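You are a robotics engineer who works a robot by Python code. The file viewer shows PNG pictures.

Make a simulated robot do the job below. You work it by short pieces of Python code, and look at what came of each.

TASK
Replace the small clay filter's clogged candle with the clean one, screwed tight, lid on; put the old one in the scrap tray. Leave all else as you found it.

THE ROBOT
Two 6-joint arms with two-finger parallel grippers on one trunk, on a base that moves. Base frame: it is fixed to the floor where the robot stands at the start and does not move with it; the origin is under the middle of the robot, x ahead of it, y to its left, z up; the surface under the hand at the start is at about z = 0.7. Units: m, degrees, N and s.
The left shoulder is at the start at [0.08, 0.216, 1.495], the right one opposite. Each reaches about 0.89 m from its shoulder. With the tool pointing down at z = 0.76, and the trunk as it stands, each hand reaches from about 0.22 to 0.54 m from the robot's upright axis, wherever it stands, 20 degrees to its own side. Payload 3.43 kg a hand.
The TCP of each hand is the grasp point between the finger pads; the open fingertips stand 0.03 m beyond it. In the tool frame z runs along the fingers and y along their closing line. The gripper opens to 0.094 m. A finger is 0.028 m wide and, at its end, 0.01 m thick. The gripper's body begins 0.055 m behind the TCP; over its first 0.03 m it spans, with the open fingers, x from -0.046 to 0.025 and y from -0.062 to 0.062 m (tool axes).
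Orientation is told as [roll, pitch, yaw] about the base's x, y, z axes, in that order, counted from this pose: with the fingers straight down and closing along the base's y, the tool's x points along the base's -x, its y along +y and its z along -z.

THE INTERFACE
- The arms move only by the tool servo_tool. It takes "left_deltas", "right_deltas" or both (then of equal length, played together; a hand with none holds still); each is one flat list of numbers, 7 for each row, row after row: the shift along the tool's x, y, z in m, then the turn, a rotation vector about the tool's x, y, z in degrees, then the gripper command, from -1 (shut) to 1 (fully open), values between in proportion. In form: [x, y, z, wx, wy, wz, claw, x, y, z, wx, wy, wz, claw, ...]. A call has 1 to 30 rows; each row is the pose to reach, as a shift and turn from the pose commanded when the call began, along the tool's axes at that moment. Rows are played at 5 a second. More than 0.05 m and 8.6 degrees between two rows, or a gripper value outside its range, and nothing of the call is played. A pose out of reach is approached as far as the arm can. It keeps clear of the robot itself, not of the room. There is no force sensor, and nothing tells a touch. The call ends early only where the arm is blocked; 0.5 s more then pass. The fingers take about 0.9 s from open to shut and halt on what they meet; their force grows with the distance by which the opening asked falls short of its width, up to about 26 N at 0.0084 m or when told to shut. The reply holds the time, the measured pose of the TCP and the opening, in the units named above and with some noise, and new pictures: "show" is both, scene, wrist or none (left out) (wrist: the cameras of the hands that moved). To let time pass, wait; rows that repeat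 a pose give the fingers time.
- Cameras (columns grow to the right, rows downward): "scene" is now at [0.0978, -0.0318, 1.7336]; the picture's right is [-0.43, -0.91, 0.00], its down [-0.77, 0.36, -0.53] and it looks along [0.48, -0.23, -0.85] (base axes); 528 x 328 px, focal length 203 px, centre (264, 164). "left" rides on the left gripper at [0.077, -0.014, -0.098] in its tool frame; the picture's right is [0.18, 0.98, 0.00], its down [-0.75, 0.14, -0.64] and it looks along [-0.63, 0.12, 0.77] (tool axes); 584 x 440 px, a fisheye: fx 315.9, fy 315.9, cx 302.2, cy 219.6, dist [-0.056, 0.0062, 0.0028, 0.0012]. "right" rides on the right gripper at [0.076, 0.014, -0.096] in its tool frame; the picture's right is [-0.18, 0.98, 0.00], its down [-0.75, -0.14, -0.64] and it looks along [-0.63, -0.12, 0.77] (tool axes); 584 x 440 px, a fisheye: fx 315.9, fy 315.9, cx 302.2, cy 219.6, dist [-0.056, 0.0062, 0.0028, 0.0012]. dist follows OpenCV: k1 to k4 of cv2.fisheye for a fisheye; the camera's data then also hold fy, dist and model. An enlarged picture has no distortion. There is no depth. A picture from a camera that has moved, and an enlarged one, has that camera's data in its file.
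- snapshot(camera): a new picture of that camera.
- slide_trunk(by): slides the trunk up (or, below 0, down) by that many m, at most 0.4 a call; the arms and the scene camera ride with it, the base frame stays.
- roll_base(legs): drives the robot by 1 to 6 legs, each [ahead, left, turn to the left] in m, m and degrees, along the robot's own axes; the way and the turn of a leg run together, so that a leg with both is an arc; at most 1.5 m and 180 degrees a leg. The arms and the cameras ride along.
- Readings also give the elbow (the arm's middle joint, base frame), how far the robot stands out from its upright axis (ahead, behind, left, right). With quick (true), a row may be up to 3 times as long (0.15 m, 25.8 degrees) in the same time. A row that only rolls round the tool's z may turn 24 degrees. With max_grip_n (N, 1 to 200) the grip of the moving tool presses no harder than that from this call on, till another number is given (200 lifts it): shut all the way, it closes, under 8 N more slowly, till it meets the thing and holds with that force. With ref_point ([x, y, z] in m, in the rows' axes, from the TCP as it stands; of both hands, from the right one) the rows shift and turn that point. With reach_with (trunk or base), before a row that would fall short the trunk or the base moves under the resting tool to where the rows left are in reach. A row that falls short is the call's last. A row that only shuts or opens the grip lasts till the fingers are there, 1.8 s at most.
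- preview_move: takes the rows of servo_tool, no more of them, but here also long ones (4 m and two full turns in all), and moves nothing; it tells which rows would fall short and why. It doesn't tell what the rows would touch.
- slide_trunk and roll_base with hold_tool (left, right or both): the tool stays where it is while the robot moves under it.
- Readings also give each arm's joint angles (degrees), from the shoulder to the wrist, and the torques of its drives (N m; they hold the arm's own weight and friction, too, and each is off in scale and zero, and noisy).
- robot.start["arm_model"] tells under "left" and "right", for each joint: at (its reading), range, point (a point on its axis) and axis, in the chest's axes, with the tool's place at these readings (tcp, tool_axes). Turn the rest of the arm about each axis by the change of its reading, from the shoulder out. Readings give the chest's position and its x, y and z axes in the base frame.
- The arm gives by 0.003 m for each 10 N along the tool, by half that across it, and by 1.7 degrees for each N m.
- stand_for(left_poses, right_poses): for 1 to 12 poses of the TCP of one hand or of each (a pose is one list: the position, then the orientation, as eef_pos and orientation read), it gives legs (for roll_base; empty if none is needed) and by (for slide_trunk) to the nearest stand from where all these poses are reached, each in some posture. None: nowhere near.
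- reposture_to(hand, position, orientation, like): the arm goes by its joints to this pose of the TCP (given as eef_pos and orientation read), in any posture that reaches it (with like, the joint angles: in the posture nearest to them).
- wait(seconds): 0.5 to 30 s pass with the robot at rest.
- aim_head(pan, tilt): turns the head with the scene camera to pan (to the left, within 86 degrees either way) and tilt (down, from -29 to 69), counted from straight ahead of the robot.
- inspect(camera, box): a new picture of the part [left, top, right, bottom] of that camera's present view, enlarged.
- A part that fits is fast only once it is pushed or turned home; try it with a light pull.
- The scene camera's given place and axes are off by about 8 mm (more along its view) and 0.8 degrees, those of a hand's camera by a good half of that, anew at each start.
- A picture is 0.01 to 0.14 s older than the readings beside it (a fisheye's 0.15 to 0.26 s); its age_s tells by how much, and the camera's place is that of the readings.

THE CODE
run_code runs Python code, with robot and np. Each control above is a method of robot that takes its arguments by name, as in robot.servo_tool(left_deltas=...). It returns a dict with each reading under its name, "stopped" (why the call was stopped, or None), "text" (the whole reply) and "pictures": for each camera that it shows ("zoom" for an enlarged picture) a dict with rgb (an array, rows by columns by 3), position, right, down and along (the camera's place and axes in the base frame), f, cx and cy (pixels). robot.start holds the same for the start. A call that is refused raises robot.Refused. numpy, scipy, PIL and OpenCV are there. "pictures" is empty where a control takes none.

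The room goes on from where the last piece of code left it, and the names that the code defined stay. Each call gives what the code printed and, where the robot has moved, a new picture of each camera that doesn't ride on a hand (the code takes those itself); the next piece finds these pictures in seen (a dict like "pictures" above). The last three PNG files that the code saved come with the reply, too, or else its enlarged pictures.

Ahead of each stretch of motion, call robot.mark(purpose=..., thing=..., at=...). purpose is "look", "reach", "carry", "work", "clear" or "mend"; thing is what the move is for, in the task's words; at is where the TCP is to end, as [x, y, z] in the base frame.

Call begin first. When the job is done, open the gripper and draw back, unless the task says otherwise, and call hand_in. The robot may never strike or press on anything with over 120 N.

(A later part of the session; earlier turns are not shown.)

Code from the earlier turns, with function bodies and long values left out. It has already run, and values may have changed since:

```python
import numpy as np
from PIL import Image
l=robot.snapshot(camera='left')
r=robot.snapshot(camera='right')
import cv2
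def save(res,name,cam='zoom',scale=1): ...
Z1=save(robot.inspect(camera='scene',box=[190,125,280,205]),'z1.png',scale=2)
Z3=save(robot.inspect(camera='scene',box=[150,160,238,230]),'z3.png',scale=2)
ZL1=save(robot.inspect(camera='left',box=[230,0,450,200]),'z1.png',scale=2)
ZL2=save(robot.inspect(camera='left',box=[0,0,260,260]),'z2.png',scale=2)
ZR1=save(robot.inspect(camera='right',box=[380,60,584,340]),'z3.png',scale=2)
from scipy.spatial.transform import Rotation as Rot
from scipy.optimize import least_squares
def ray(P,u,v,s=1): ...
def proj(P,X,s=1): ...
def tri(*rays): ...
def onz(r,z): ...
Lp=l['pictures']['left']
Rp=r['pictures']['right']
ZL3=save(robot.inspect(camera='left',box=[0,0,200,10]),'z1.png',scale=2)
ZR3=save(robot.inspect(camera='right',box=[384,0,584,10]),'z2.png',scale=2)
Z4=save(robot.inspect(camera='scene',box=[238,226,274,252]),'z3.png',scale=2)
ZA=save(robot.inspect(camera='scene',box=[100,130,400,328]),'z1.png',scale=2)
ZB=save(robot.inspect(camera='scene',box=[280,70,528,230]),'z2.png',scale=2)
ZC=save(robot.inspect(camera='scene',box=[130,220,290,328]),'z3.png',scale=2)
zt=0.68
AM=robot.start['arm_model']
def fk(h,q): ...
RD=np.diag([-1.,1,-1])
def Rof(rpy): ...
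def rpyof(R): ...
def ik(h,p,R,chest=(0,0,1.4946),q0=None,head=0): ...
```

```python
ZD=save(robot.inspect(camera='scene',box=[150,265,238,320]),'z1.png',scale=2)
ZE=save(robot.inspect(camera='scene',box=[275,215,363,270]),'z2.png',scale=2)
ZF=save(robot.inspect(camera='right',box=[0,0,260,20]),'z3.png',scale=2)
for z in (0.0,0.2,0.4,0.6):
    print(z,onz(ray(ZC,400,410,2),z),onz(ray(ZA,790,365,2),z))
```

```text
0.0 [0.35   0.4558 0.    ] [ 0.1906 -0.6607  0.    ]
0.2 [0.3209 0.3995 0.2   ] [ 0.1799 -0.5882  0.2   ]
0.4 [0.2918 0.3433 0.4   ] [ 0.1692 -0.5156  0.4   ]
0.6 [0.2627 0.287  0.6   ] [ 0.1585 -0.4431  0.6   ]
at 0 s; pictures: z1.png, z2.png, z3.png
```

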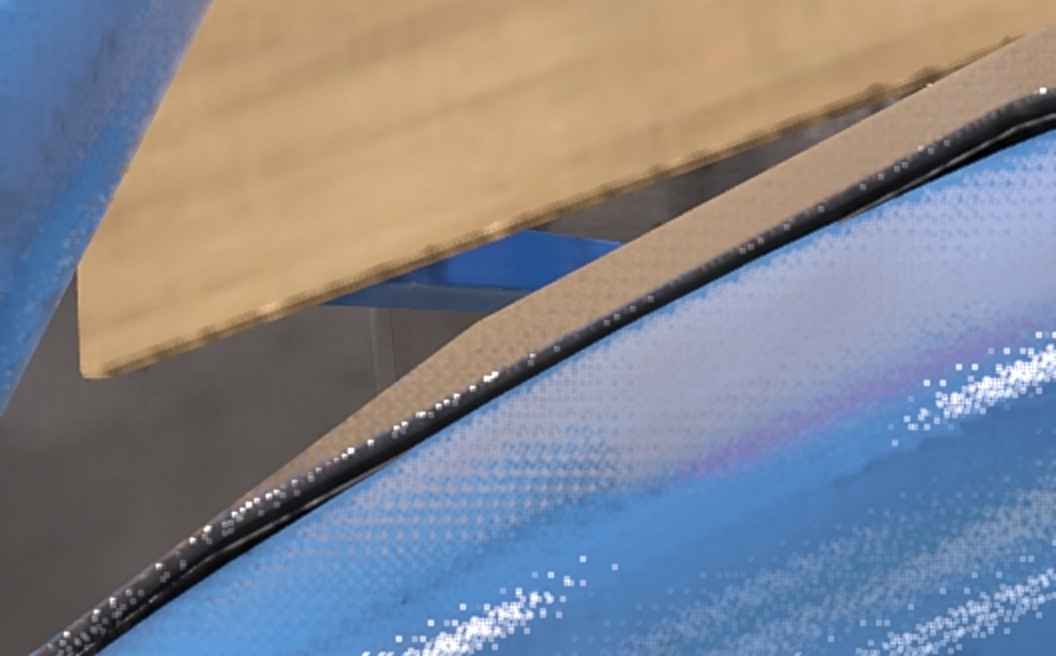

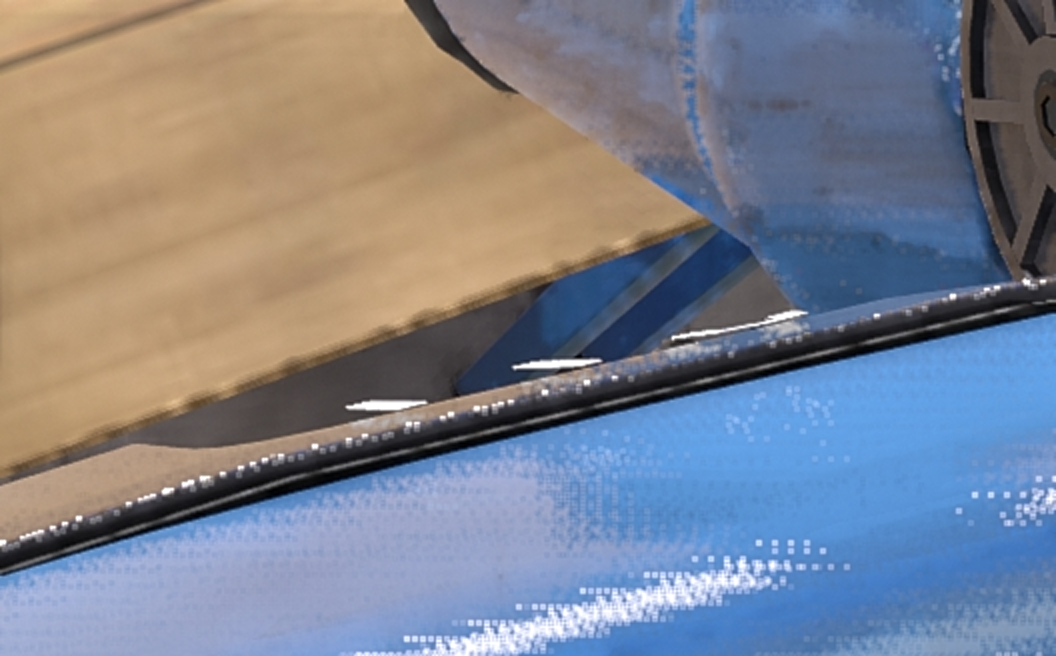

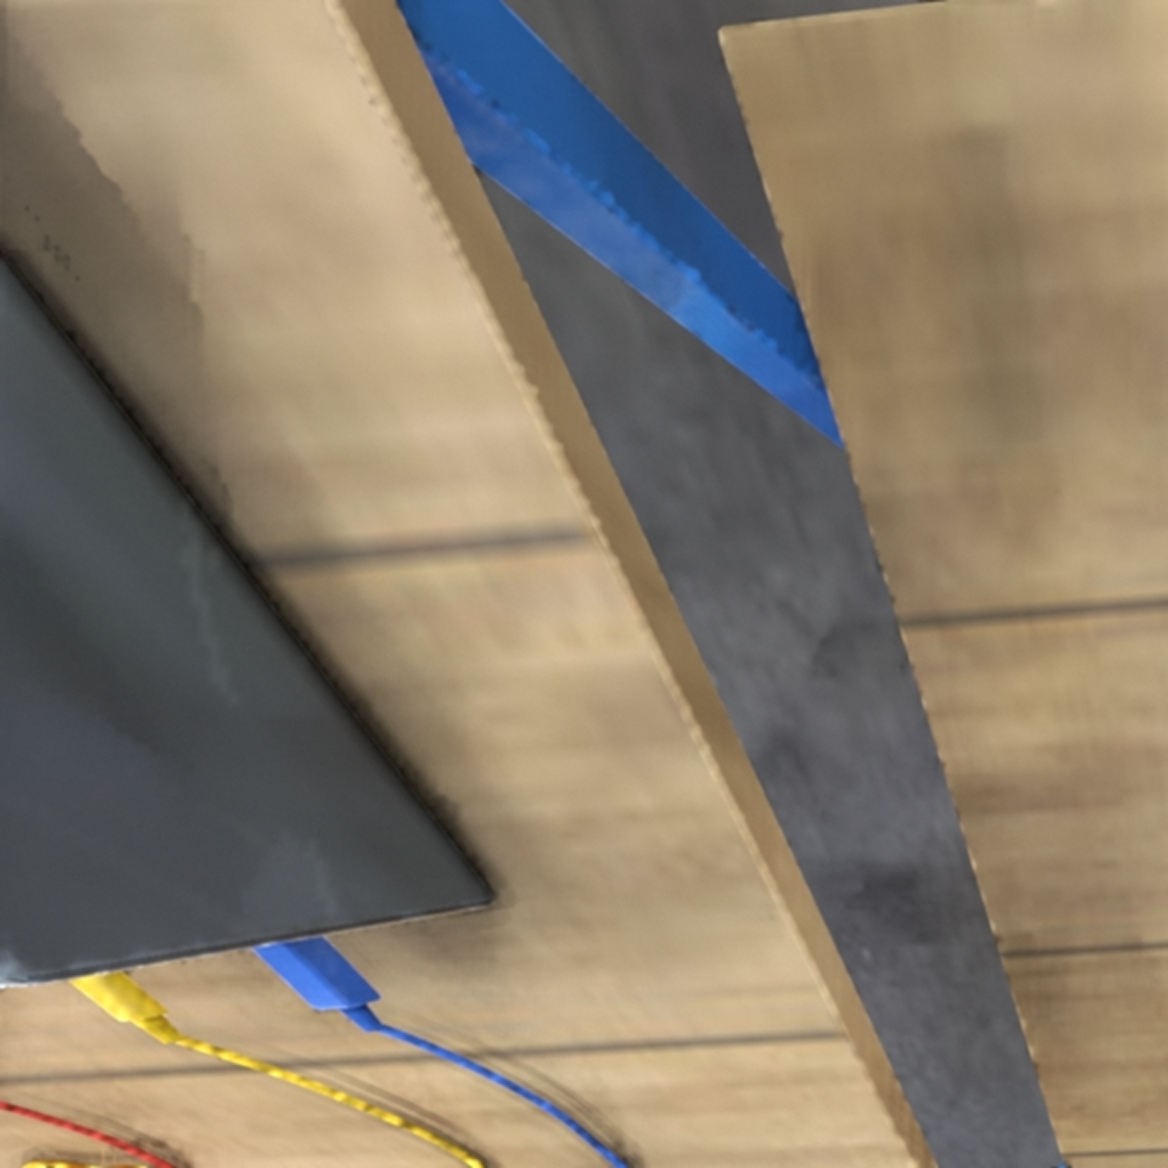

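```python
def adj(P,c):
    # c: 3 shift (cam axes), 3 rotvec (cam axes, rad)
    A=np.array([P['right'],P['down'],P['along']]).T
    Q=dict(P);Q['position']=np.array(P['position'])+A@c[:3]
    B=A@Rot.from_rotvec(c[3:]).as_matrix();Q['right'],Q['down'],Q['along']=B.T
    return Q
camof={id(Z1):0,id(Z3):0,id(Z4):0,id(ZL1):1,id(ZL2):1,id(ZL3):1,id(ZR1):2,id(ZR3):2}
pts=[[(Z3,564,476),(ZL1,490,452),(ZR1,950,241),(ZR3,706,993)],
     [(Z3,381,531),(ZL1,745,555),(ZR1,1157,231),(ZR3,885,983)],
     [(Z3,663,457),(ZL1,347,391),(ZR1,817,243),(ZR3,593,994)],
     [(Z3,627,393),(ZL1,346,537),(ZR1,812,330)],
     [(Z3,648,522),(ZL1,420,269),(ZR1,933,150)],
     [(Z3,595,66),(ZL1,160,1040)],[(Z3,657,255),(ZL1,200,717)]]
lid={id(Z1):(Z1,[(302,205),(320,140),(380,80),(450,48),(520,39),(600,56),(670,105),(703,180),(690,250),(640,305),(560,348),(480,359),(400,343),(330,295),(308,250)]),
     id(ZL2):(ZL2,[(30,620),(60,550),(150,514),(260,522),(380,560),(520,645),(650,760),(740,875),(785,985),(640,1115),(520,1098),(400,1048),(280,975),(150,865),(60,740)]),
     id(ZR1):(ZR1,[(500,975),(570,860),(700,770),(900,685),(1160,612),(540,1040),(700,1062),(950,1030)])}
th=np.linspace(0,2*np.pi,1440)
def circ(c,r,th=th): return np.stack([c[0]+r*np.cos(th),c[1]+r*np.sin(th),c[2]+0*th],1)
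def dcurve(C,uv):
    out=[]
    for p in uv:
        d=np.linalg.norm(C-p,axis=1);i=min(max(np.argmin(d),1),len(C)-2);t=C[i+1]-C[i-1];t/=np.linalg.norm(t)
        out.append(t[0]*(p[1]-C[i][1])-t[1]*(p[0]-C[i][0]))
    return np.array(out)
X0=[tri(*[ray(P,u,v,2) for P,u,v in ob])[0] for ob in pts]
sig=np.array([[.008,.008,.012,.014,.014,.014],[.0045]*3+[.008]*3,[.0045]*3+[.008]*3])/np.sqrt(2)
def res(x):
    c=x[:18].reshape(3,6);X=x[22:].reshape(-1,3);o=[(c/sig).ravel()]
    for Xi,ob in zip(X,pts):
        for P,u,v in ob: o.append((proj(adj(P,c[camof[id(P)]]),Xi,2)[0]-[u,v])/2.5)
    for k,(P,uv) in lid.items():
        o.append(dcurve(proj(adj(P,c[camof[k]]),circ(x[18:21],x[21]),2),np.array(uv,float))/4)
    return np.concatenate(o)
s=least_squares(res,np.r_[np.zeros(18),0.645,-0.137,1.02,0.1,np.ravel(X0)],x_scale=0.01)
np.set_printoptions(precision=4,suppress=True,linewidth=160)
CC=s.x[:18].reshape(3,6);print(CC[:,:3],np.degrees(CC[:,3:]));print('lid',s.x[18:22]);print(s.x[22:].reshape(-1,3));print(np.sqrt(np.mean(s.fun**2)))
cov=np.linalg.inv(s.jac.T@s.jac);print(np.sqrt(np.diag(cov))[18:25])
print('knob',tri(ray(adj(Z1,CC[0]),489,130,2),ray(adj(ZR1,CC[2]),1110,1050,2)),onz(ray(adj(Z1,CC[0]),489,130,2),1.06))
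```

```text
[[ 0.0013 -0.0007 -0.0017]
 [-0.0001 -0.0022  0.0045]
 [ 0.0001  0.0021 -0.0042]] [[ 0.7591  0.0457  0.5304]
 [ 0.343   0.2145 -0.0218]
 [-0.0896 -0.2469 -0.2981]]
lid [ 0.6485 -0.1375  1.0225  0.1073]
[[0.5827 0.1243 0.707 ]
 [0.5965 0.2243 0.7061]
 [0.5758 0.0724 0.6937]
 [0.617  0.0795 0.708 ]
 [0.5378 0.0896 0.7069]
 [0.8368 0.0319 0.7121]
 [0.6857 0.0355 0.7206]]
0.5970585092351417
[0.003  0.0025 0.0028 0.0009 0.0033 0.0038 0.0059]
knob (array([ 0.6509, -0.137 ,  1.0669]), [0.0021, 0.0021]) [ 0.6592 -0.1391  1.06  ]
at 0 s; pictures: none, as the robot has not moved
```

```python
from scipy.spatial.transform import Slerp
from scipy.interpolate import CubicSpline, PchipInterpolator
ST=dict(robot.start)
CMD={h:(np.array(ST[h+'_eef_pos']),Rof(ST[h+'_orientation'])) for h in ('left','right')}
GR={'left':1.0,'right':1.0}
def claw(w): return float(np.clip(w/0.094*2-1,-1,1))
def meas(h): return np.array(ST[h+'_eef_pos']),Rof(ST[h+'_orientation'])
def sync(*hs):
    for h in hs or ('left','right'): CMD[h]=meas(h)
def upd(res):
    for k,v in res.items():
        if k not in('pictures','text'): ST[k]=v
    return res
def rows_of(h,poses):
    p0,R0=CMD[h];out=[]
    for p,R,g in poses:
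        out+=list(R0.T@(np.array(p)-p0))+list(np.degrees(Rot.from_matrix(R0.T@R).as_rotvec()))+[g]
    return [float(x) for x in out]
def path(h,wps,n=None,vmax=0.04,wmax=7.5,g=None,start=None,gspan=(0,1)):
    # wps: list of (pos,R); smooth curve through them, eased at both ends
    p0,R0=start or CMD[h];P=[np.array(p0)]+[np.array(w[0],float) for w in wps];Rs=[R0]+[w[1] for w in wps]
    seg=[max(np.linalg.norm(P[i+1]-P[i])/vmax,np.degrees(Rot.from_matrix(Rs[i].T@Rs[i+1]).magnitude())/wmax,1e-3) for i in range(len(wps))]
    t=np.r_[0,np.cumsum(seg)];f=PchipInterpolator(t,np.array(P));sl=Slerp(t,Rot.from_matrix(Rs))
    g0=GR[h];g=g0 if g is None else g
    N=n or max(2,int(np.ceil(t[-1]*1.25)))
    while True:
        u=np.arange(1,N+1)/N;a=0.2;vm=1/(1-a)
        e=np.where(u<a,vm*u*u/(2*a),np.where(u>1-a,1-vm*(1-u)**2/(2*a),vm*(u-a/2)))
        tt=np.clip(e*t[-1],0,t[-1]);pp=f(tt);RR=sl(tt).as_matrix()
        dp=np.linalg.norm(np.diff(np.vstack([p0,pp]),axis=0),axis=1).max()
        dr=max(np.degrees(Rot.from_matrix(a_.T@b_).magnitude()) for a_,b_ in zip([R0]+list(RR[:-1]),RR))
        if dp<=0.048 and dr<=8.3: break
        N+=1
    gg=g0+(g-g0)*np.clip((u-gspan[0])/(gspan[1]-gspan[0]),0,1)
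    return [(pp[i],RR[i],float(gg[i])) for i in range(N)]
def brief(res):
    print('t',res.get('time_s'),'stopped',res['stopped'])
    for h in('left','right'):
        print(' ',h,ST[h+'_eef_pos'],ST[h+'_orientation'],'w',ST[h+'_width'],'q',ST[h+'_joint angles'],'tq',ST[h+'_joint torques'])
    print('  chest',ST['chest position'],'base',ST['robot x, y, heading'])
def play(left=None,right=None,show='none',quiet=False,**kw):
    d={h:list(v) for h,v in(('left',left),('right',right)) if v}
    N=max(len(v) for v in d.values())
    for h in d: d[h]+=[d[h][-1]]*(N-len(d[h]))
    for i in range(0,N,30):
        a={h+'_deltas':rows_of(h,v[i:i+30]) for h,v in d.items()}
        res=upd(robot.servo_tool(show=show if i+30>=N else 'none',**a,**kw))
        for h,v in d.items():
            p,R,g=v[i:i+30][-1];CMD[h]=(np.array(p),R);GR[h]=g
        if res['stopped']:
            print('STOPPED',res['text']);sync(*d);break
    if not quiet: brief(res)
    return res
def preview(left=None,right=None):
    a={h+'_deltas':rows_of(h,v[:30]) for h,v in(('left',left),('right',right)) if v}
    print(robot.preview_move(**a)['text'])
def hold(h,n=1,g=None): return [(CMD[h][0],CMD[h][1],GR[h] if g is None else g)]*n
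D0=Rof([0,0,0])
pr=path('right',[([0.53,-0.33,1.105],D0),([0.645,-0.14,1.115],D0)],g=claw(0.075))
preview(right=pr)
robot.mark(purpose='reach',thing="the filter's lid",at=[0.6485,-0.1375,1.07])
res=play(right=pr,show='wrist')
print(res['text'])
R1=save(res,'r.png','right',2)
ZR4=save(robot.inspect(camera='right',box=[200,40,400,240]),'z1.png',scale=2)
```

```text
right hand would fall short: row 2, 3, 4, 5, 6, 7, 8, 9, 10 (row 2: joint 5 at its end (1 is at the shoulder); short by 0.02 m and 0.0 degrees; another posture of the arm reaches the last pose; with reach_with the robot looks for a place from which the rows are in reach)
t 1.2 stopped None
  left [0.6021, 0.0806, 1.1138] [0.0, 0.0, -0.1] w 0.0942 q [-14.5, 34.8, 0.0, 80.1, 0.0, -114.9, 14.5] tq [1.48, 18.02, 0.39, 6.04, 0.0, -0.14, 0.01]
  right [0.4971, -0.396, 1.0605] [-0.3, -0.4, 0.1] w 0.0909 q [23.5, 18.5, 0.0, 97.0, -0.1, -115.0, -23.5] tq [0.6, 14.08, 0.83, 6.45, 0.03, -0.04, 0.02]
  chest [0.0009, -0.0004, 1.4946] base [-0.0009, -0.0012, 0.0]
time_s: 1.2
left_eef_pos: [0.6021, 0.0806, 1.1138]
left_orientation: [0.0, 0.0, -0.1]
left_width: 0.0942
left_joint angles: [-14.5, 34.8, 0.0, 80.1, 0.0, -114.9, 14.5]
left_joint torques: [1.48, 18.02, 0.39, 6.04, 0.0, -0.14, 0.01]
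left_elbow: [0.3082, 0.1582, 1.2173]
right_eef_pos: [0.4971, -0.396, 1.0605]
right_orientation: [-0.3, -0.4, 0.1]
right_width: 0.0909
right_joint angles: [23.5, 18.5, 0.0, 97.0, -0.1, -115.0, -23.5]
right_joint torques: [0.6, 14.08, 0.83, 6.45, 0.03, -0.04, 0.02]
right_elbow: [0.2175, -0.2732, 1.1637]
right hand out of reach, approached as far as the arm can: row 2 (row 2: joint 5 at its end (1 is at the shoulder); short by 0.019 m and 0.0 degrees)
right joints allow a turn about the tool's z of: [190.0, -140.0]
trunk travel left (down, up): [-0.826, 0.014]
robot x, y, heading: [-0.0009, -0.0012, 0.0]
stands out: [0.652, 0.332, 0.304, 0.458]
chest position: [0.0009, -0.0004, 1.4946]
chest axes: [[1.0, 0.0, -0.0001], [0.0, 1.0, 0.0], [0.0001, 0.0, 1.0]]
head pan, tilt: [-25.2, 58.0]
at 1 s; pictures: scene, r.png, z1.png
```

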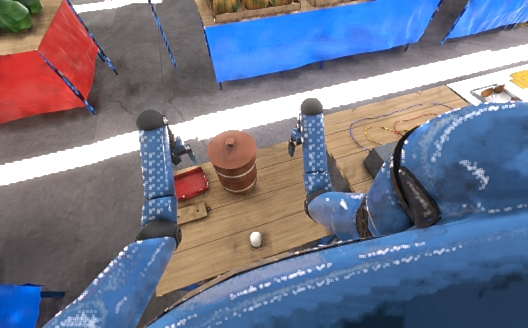

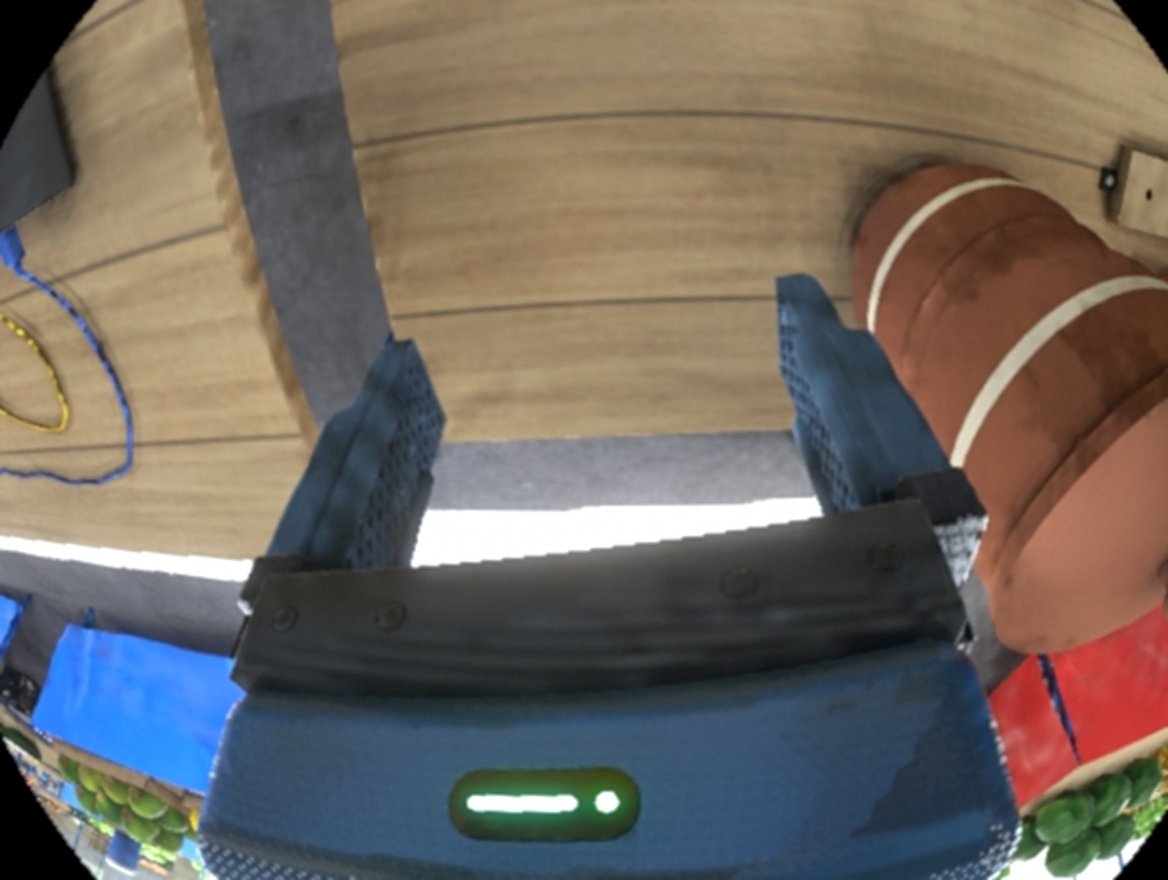

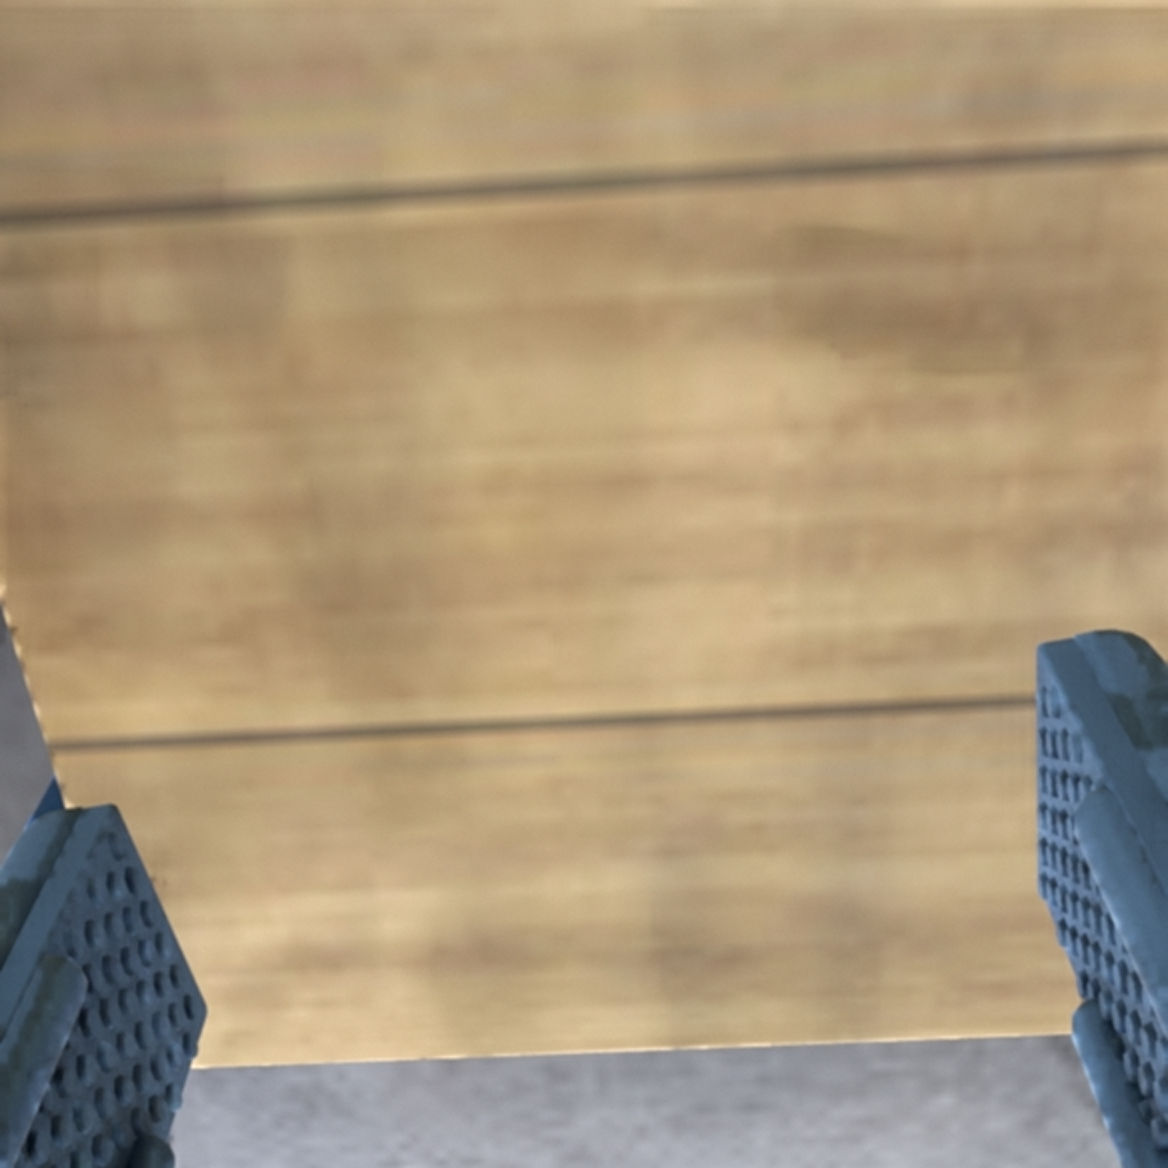

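```python
sync('right');GR['right']=claw(0.0909)
def ok(left=None,right=None):
    a={h+'_deltas':rows_of(h,v[:30]) for h,v in(('left',left),('right',right)) if v}
    t=robot.preview_move(**a)['text']
    if 'fall short' in t and 'no row' not in t.lower(): print('PREVIEW',t);return False
    return True
_play=play
def play(left=None,right=None,check=True,**kw):
    if check:
        d={h:list(v) for h,v in(('left',left),('right',right)) if v};N=max(len(v) for v in d.values())
        for h in d: d[h]+=[d[h][-1]]*(N-len(d[h]))
        if not ok(**d): raise RuntimeError('would fall short')
    res=_play(left=left,right=right,**kw)
    if 'out of reach' in res['text'] or 'blocked' in res['text']:
        print('!!',[x for x in res['text'].split('\n') if 'out of reach' in x or 'blocked' in x]);sync(*[h for h,v in(('left',left),('right',right)) if v])
    return res
pr=path('right',[([0.60,-0.345,1.09],D0),([0.645,-0.24,1.112],D0),([0.645,-0.14,1.112],D0)],g=claw(0.075))
print([ik('right',p,R)[0][5] for p,R,g in pr])
preview(right=pr)
res=play(right=pr,show='wrist')
R1=save(res,'r.png','right',2)
ZR4=save(robot.inspect(camera='right',box=[200,40,400,240]),'z1.png',scale=2)
```

```text
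[np.float64(-114.7), np.float64(-114.0), np.float64(-112.9), np.float64(-112.1), np.float64(-111.6), np.float64(-111.3), np.float64(-111.2), np.float64(-111.4), np.float64(-111.1), np.float64(-110.8), np.float64(-110.6)]
every row is in reach
t 4.5 stopped None
  left [0.602, 0.0808, 1.1142] [0.0, 0.0, -0.1] w 0.0942 q [-14.5, 34.8, 0.0, 80.3, 0.0, -115.1, 14.5] tq [1.36, 17.79, 0.92, 6.56, -0.13, -0.09, 0.1]
  right [0.6454, -0.1429, 1.1133] [0.2, -0.1, -0.3] w 0.0752 q [-7.4, 39.5, 0.0, 71.6, 0.2, -111.0, 7.7] tq [-0.25, 18.89, 0.55, 6.49, 0.07, -0.12, 0.09]
  chest [0.0012, -0.0004, 1.4946] base [-0.0009, -0.0012, 0.0]
at 4 s; pictures: scene, r.png, z1.png
```

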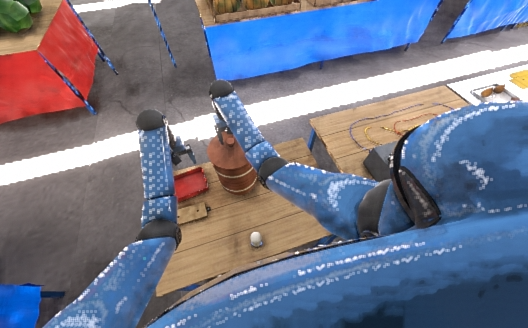

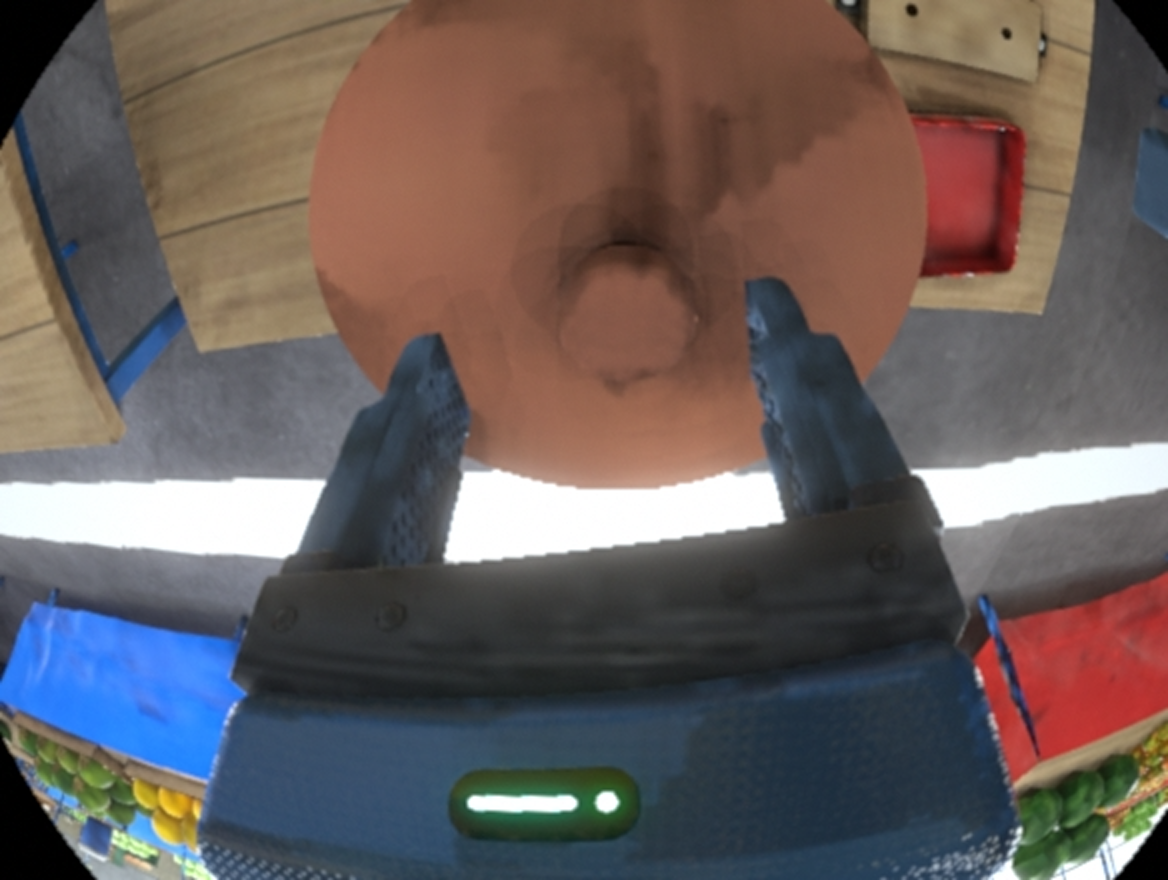

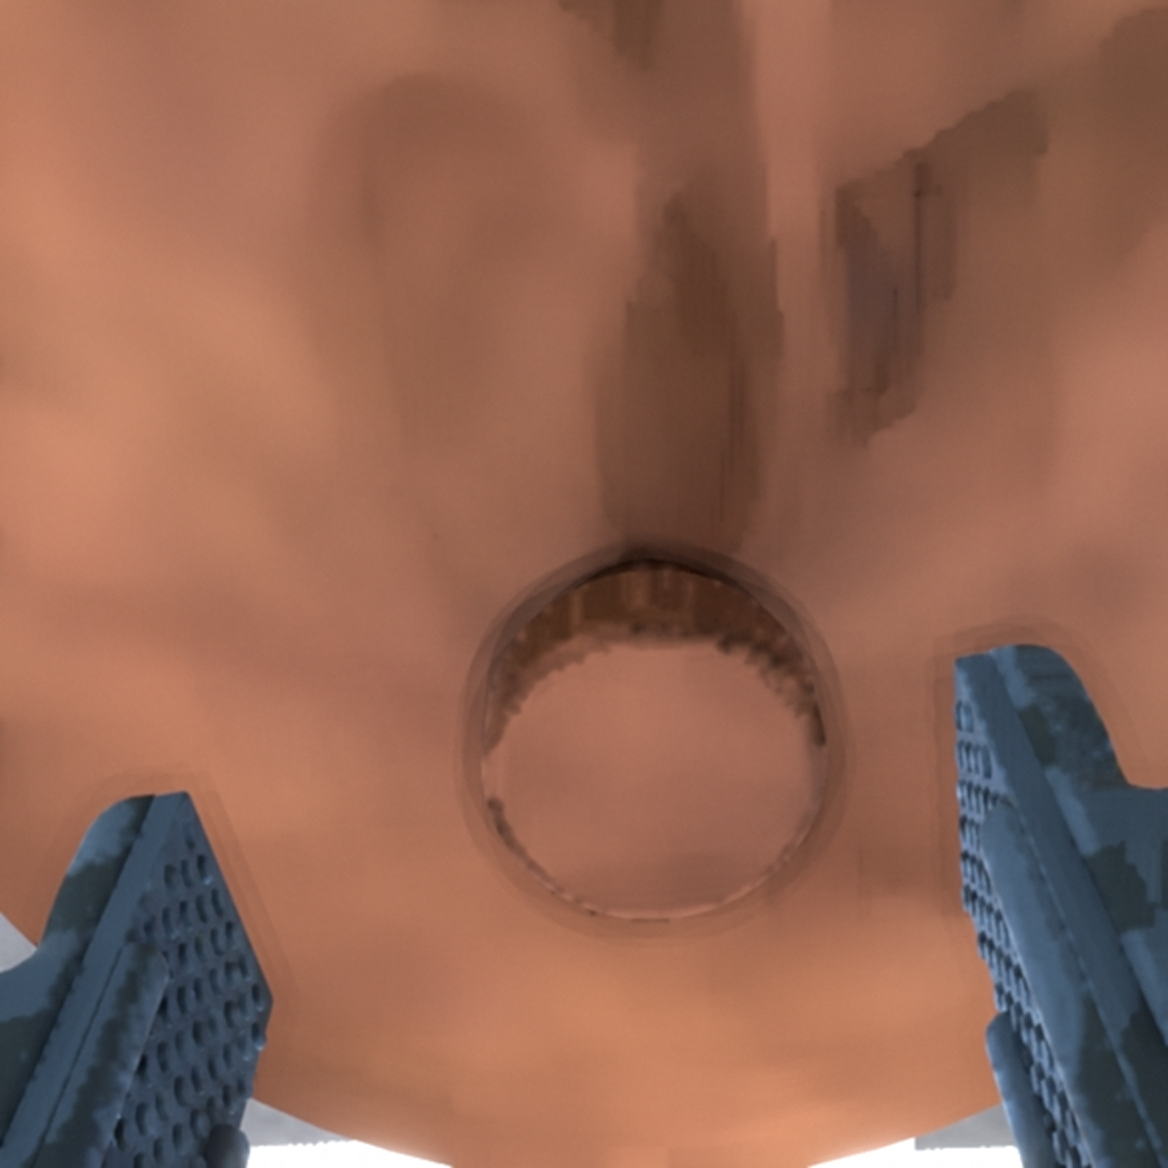

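```python
sync('right')
ZL5=save(robot.inspect(camera='left',box=[0,120,110,230]),'z1.png',scale=2)
L1=save(robot.snapshot(camera='left'),'l.png','left',2)
ZR5=save(robot.inspect(camera='right',box=[400,0,560,160]),'z2.png',scale=2)
print({a:b for a,b in ZL5.items() if a!='rgb'})
```

```text
{'position': array([0.5272, 0.0663, 1.2117]), 'right': array([-0.1832,  0.9831, -0.0001]), 'down': array([0.7545, 0.1406, 0.6412]), 'along': array([ 0.6303,  0.1174, -0.7675]), 'f': 598.2, 'cx': 1012.0, 'cy': 442.4, 'age_s': 0.176}
at 4 s; pictures: z1.png, l.png, z2.png
```

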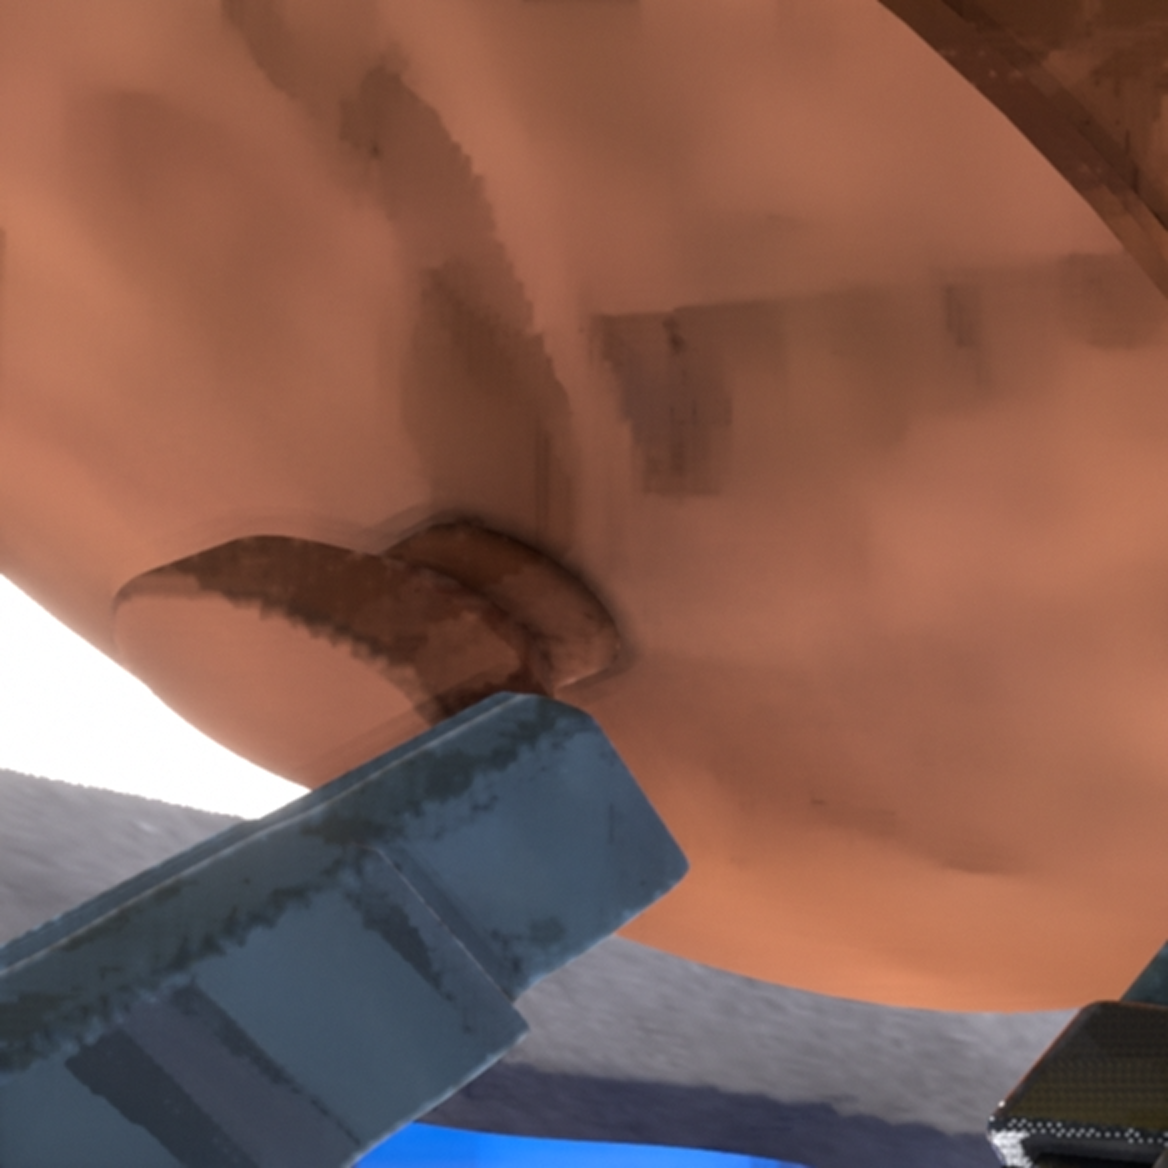

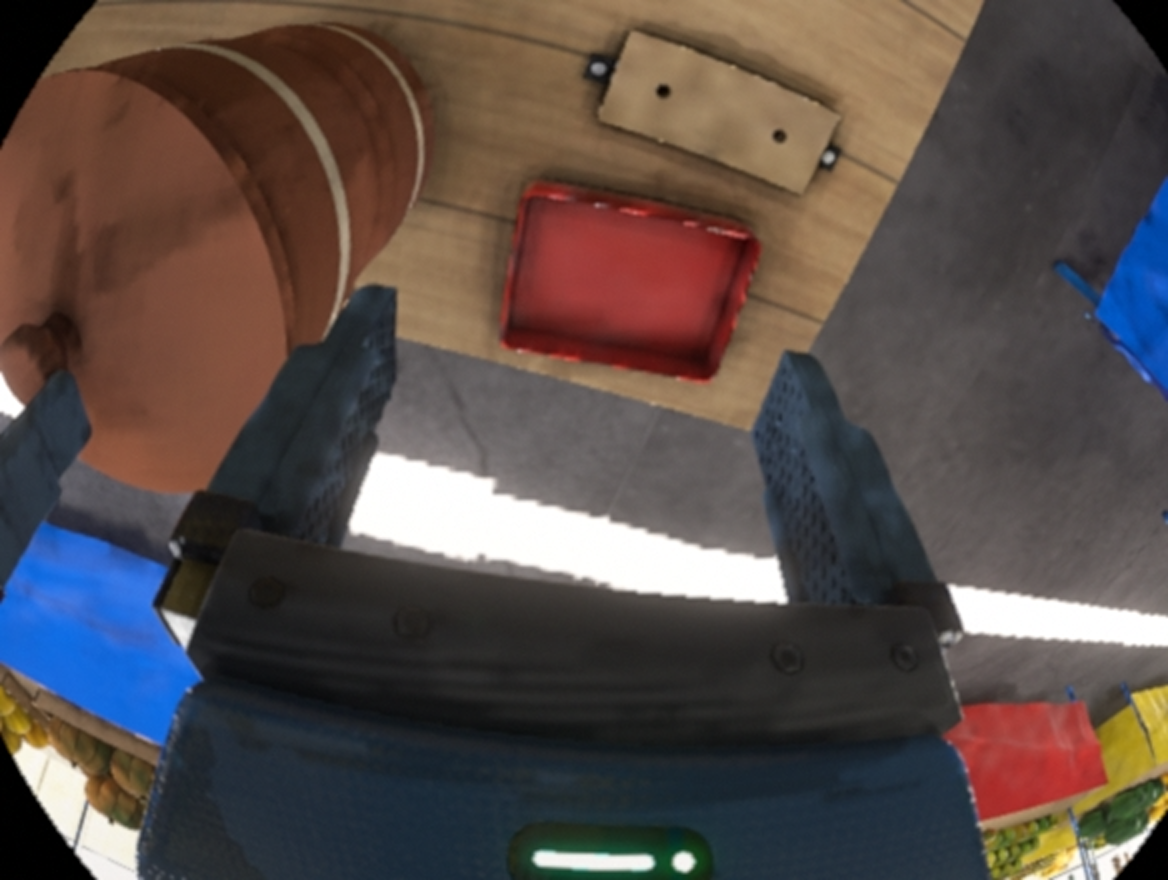

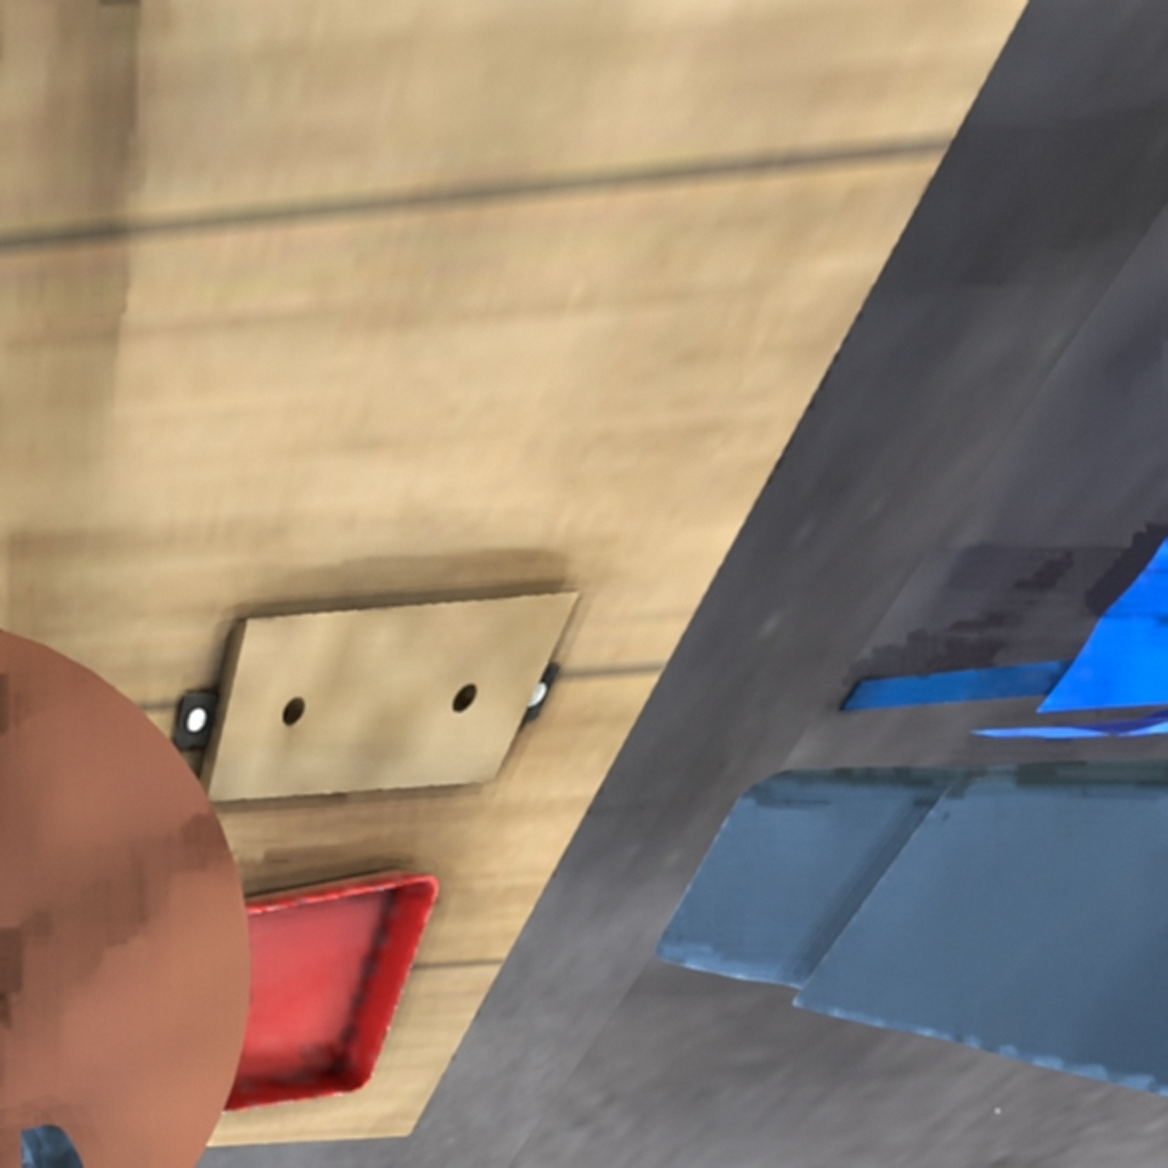

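```python
camof.update({id(R1):2,id(ZR4):2,id(ZR5):2,id(ZL5):1,id(L1):1})
pts[0].append((ZR5,293,711));pts[1].append((ZR5,464,697));pts[2].append((ZR5,197,718));pts[3].append((ZR5,210,800));pts[4].append((ZR5,245,619))
pts.append([(ZR5,578,592),(ZL1,901,472),(ZR3,1032,896)])
pts.append([(ZR5,432,884),(ZL1,679,822)])
pts.append([(ZR5,366,1085),(ZL1,570,1104)])
lid[id(R1)]=(R1,[(310,215),(325,120),(370,42),(322,295),(360,368),(540,479),(620,489),(700,482),(895,340),(927,215),(910,115),(870,45)])
lid[id(ZL5)]=(ZL5,[(885,2),(1030,140),(1165,300),(2,578),(150,690),(300,785),(700,962),(850,997),(1000,1013)])
knob=[(ZR4,[(484,780),(510,850),(570,900),(650,921),(730,903),(795,850),(826,775)]),(ZL5,[(112,625),(130,665),(200,735),(280,780)])]
neck=[(ZL5,[(470,520),(530,545),(590,595),(622,645)])]
X0=[tri(*[ray(P,u,v,2) for P,u,v in ob])[0] for ob in pts]
def res2(x):
    c=x[:18].reshape(3,6);X=x[26:].reshape(-1,3);o=[(c/sig).ravel()]
    for Xi,ob in zip(X,pts):
        for P,u,v in ob: o.append((proj(adj(P,c[camof[id(P)]]),Xi,2)[0]-[u,v])/2.5)
    for k,(P,uv) in lid.items():
        o.append(dcurve(proj(adj(P,c[camof[k]]),circ(x[18:21],x[21]),2),np.array(uv,float))/(P['f']/100))
    for P,uv in knob: o.append(dcurve(proj(adj(P,c[camof[id(P)]]),circ([x[18],x[19],x[22]],x[23]),2),np.array(uv,float))/6)
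    for P,uv in neck: o.append(dcurve(proj(adj(P,c[camof[id(P)]]),circ([x[18],x[19],x[24]],x[25]),2),np.array(uv,float))/6)
    return np.concatenate(o)
s=least_squares(res2,np.r_[CC.ravel(),0.6485,-0.1375,1.0225,0.107,1.064,0.018,1.035,0.012,np.ravel(X0)],x_scale=0.01)
CC=s.x[:18].reshape(3,6);print(CC[:,:3],np.degrees(CC[:,3:]));print('lid',s.x[18:22],'knob',s.x[22:24],'neck',s.x[24:26]);print(s.x[26:].reshape(-1,3));print(np.sqrt(np.mean(s.fun**2)))
cov=np.linalg.inv(s.jac.T@s.jac);print(np.sqrt(np.diag(cov))[18:26])
def overlay(P,c,curves,name,s=2):
    im=cv2.resize(P['rgb'],None,fx=s,fy=s,interpolation=cv2.INTER_CUBIC).copy();Q=adj(P,c)
    for C in curves:
        uv=proj(Q,C,s)
        if len(uv)==1: cv2.circle(im,tuple(int(round(a)) for a in uv[0]),4,(255,255,0),1)
        else: cv2.polylines(im,[np.round(uv*8).astype(np.int32)],False,(0,255,0),1,cv2.LINE_AA,3)
    Image.fromarray(im).save(name)
x=s.x
cur=[circ(x[18:21],x[21]),circ([x[18],x[19],x[22]],x[23]),circ([x[18],x[19],x[24]],x[25])]
p,R=meas('right')
cur+=[np.array([p+R@[a,sg*0.0376,0.03] for a in(-.014,.014)]) for sg in(-1,1)]
overlay(ZR4,CC[2],cur,'z1.png');overlay(ZL5,CC[1],cur,'z2.png')
```

```text
[[ 0.0015 -0.0013 -0.0031]
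 [ 0.0013 -0.0018  0.0039]
 [-0.0011  0.0019 -0.0031]] [[ 0.7649 -0.0457  0.4307]
 [ 0.304   0.2559 -0.0631]
 [-0.1251  0.0394 -0.2419]]
lid [ 0.6493 -0.1367  1.0225  0.1081] knob [1.072  0.0178] neck [1.0445 0.0139]
[[0.5826 0.1258 0.708 ]
 [0.5959 0.2256 0.7078]
 [0.5757 0.0738 0.6945]
 [0.617  0.0812 0.709 ]
 [0.5378 0.0909 0.7074]
 [0.8356 0.0338 0.7149]
 [0.6855 0.0371 0.7222]
 [0.5614 0.2704 0.706 ]
 [0.6899 0.2314 0.724 ]
 [0.8257 0.2263 0.7314]]
0.5940579367190528
[0.0023 0.0023 0.0023 0.0003 0.0023 0.0004 0.0035 0.0029]
at 4 s; pictures: z1.png, z2.png
```

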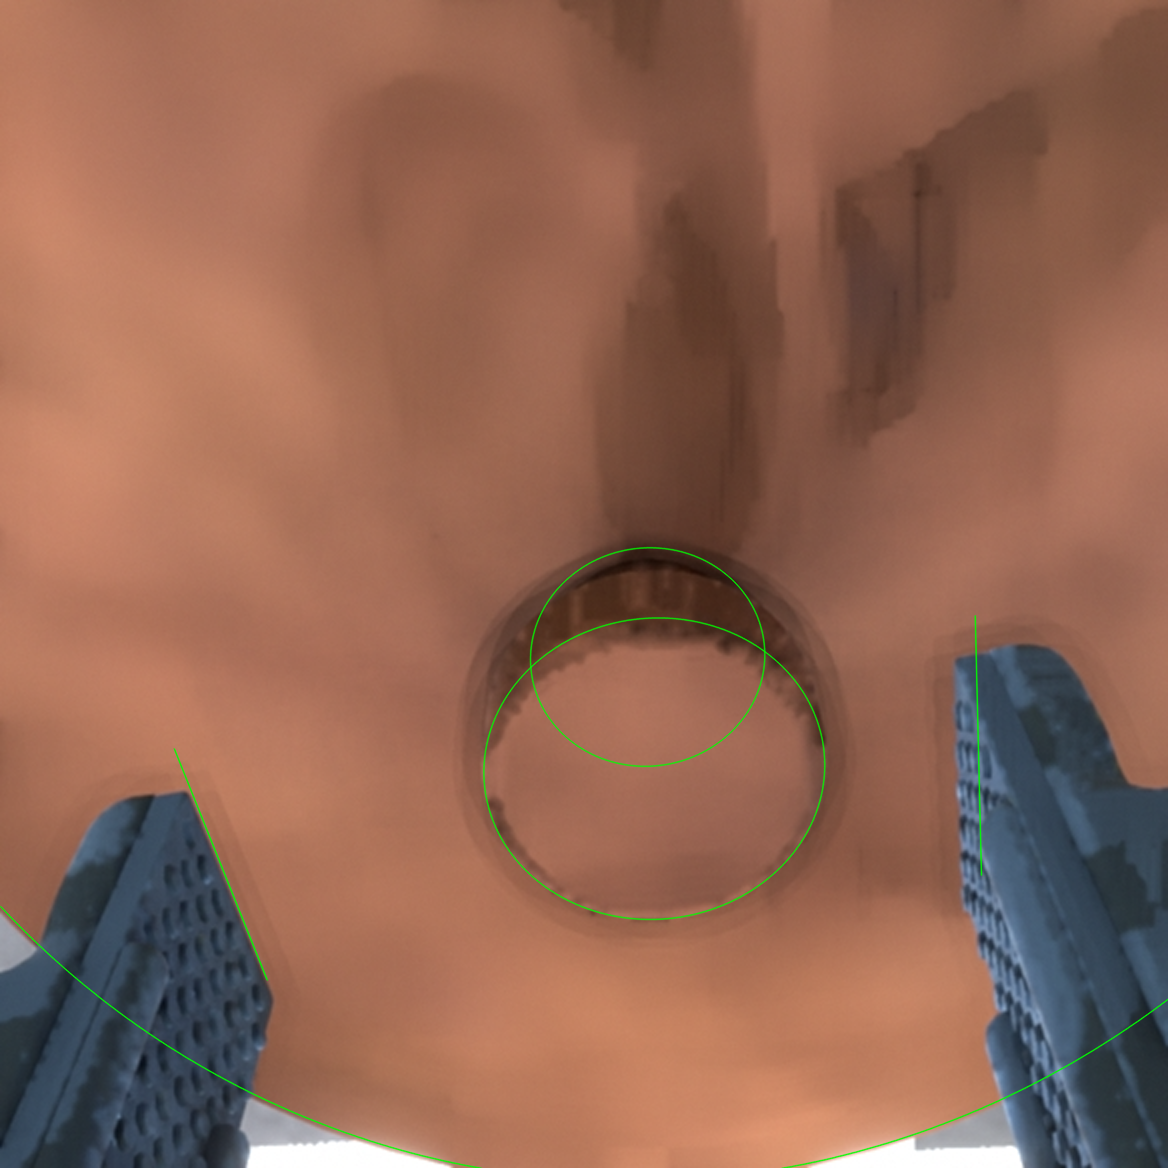

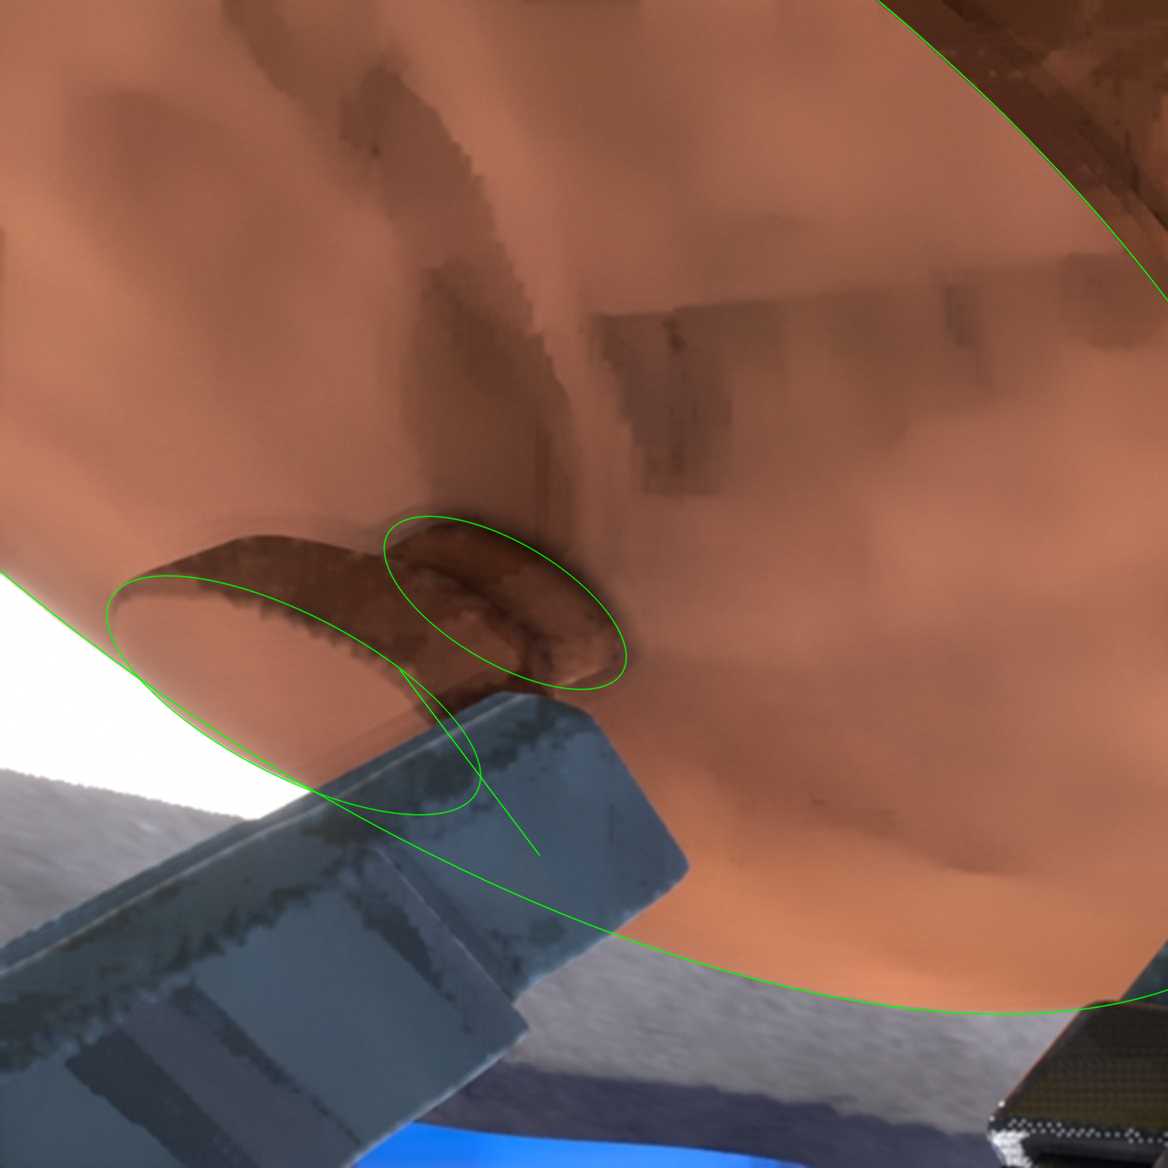

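```python
ZL6=save(robot.inspect(camera='left',box=[150,90,450,290]),'z1.png',scale=2)
p,R=meas('left')
cur=[np.array([p+R@[a,sg*0.0471,0.03] for a in(-.014,.014)]) for sg in(-1,1)]+[np.array([p+R@[a,sg*0.0571,0.03] for a in(-.014,.014)]) for sg in(-1,1)]
overlay(ZL6,CC[1],cur,'z1.png');overlay(ZR5,CC[2],cur,'z2.png')
```

```text
at 4 s; pictures: z1.png, z2.png
```

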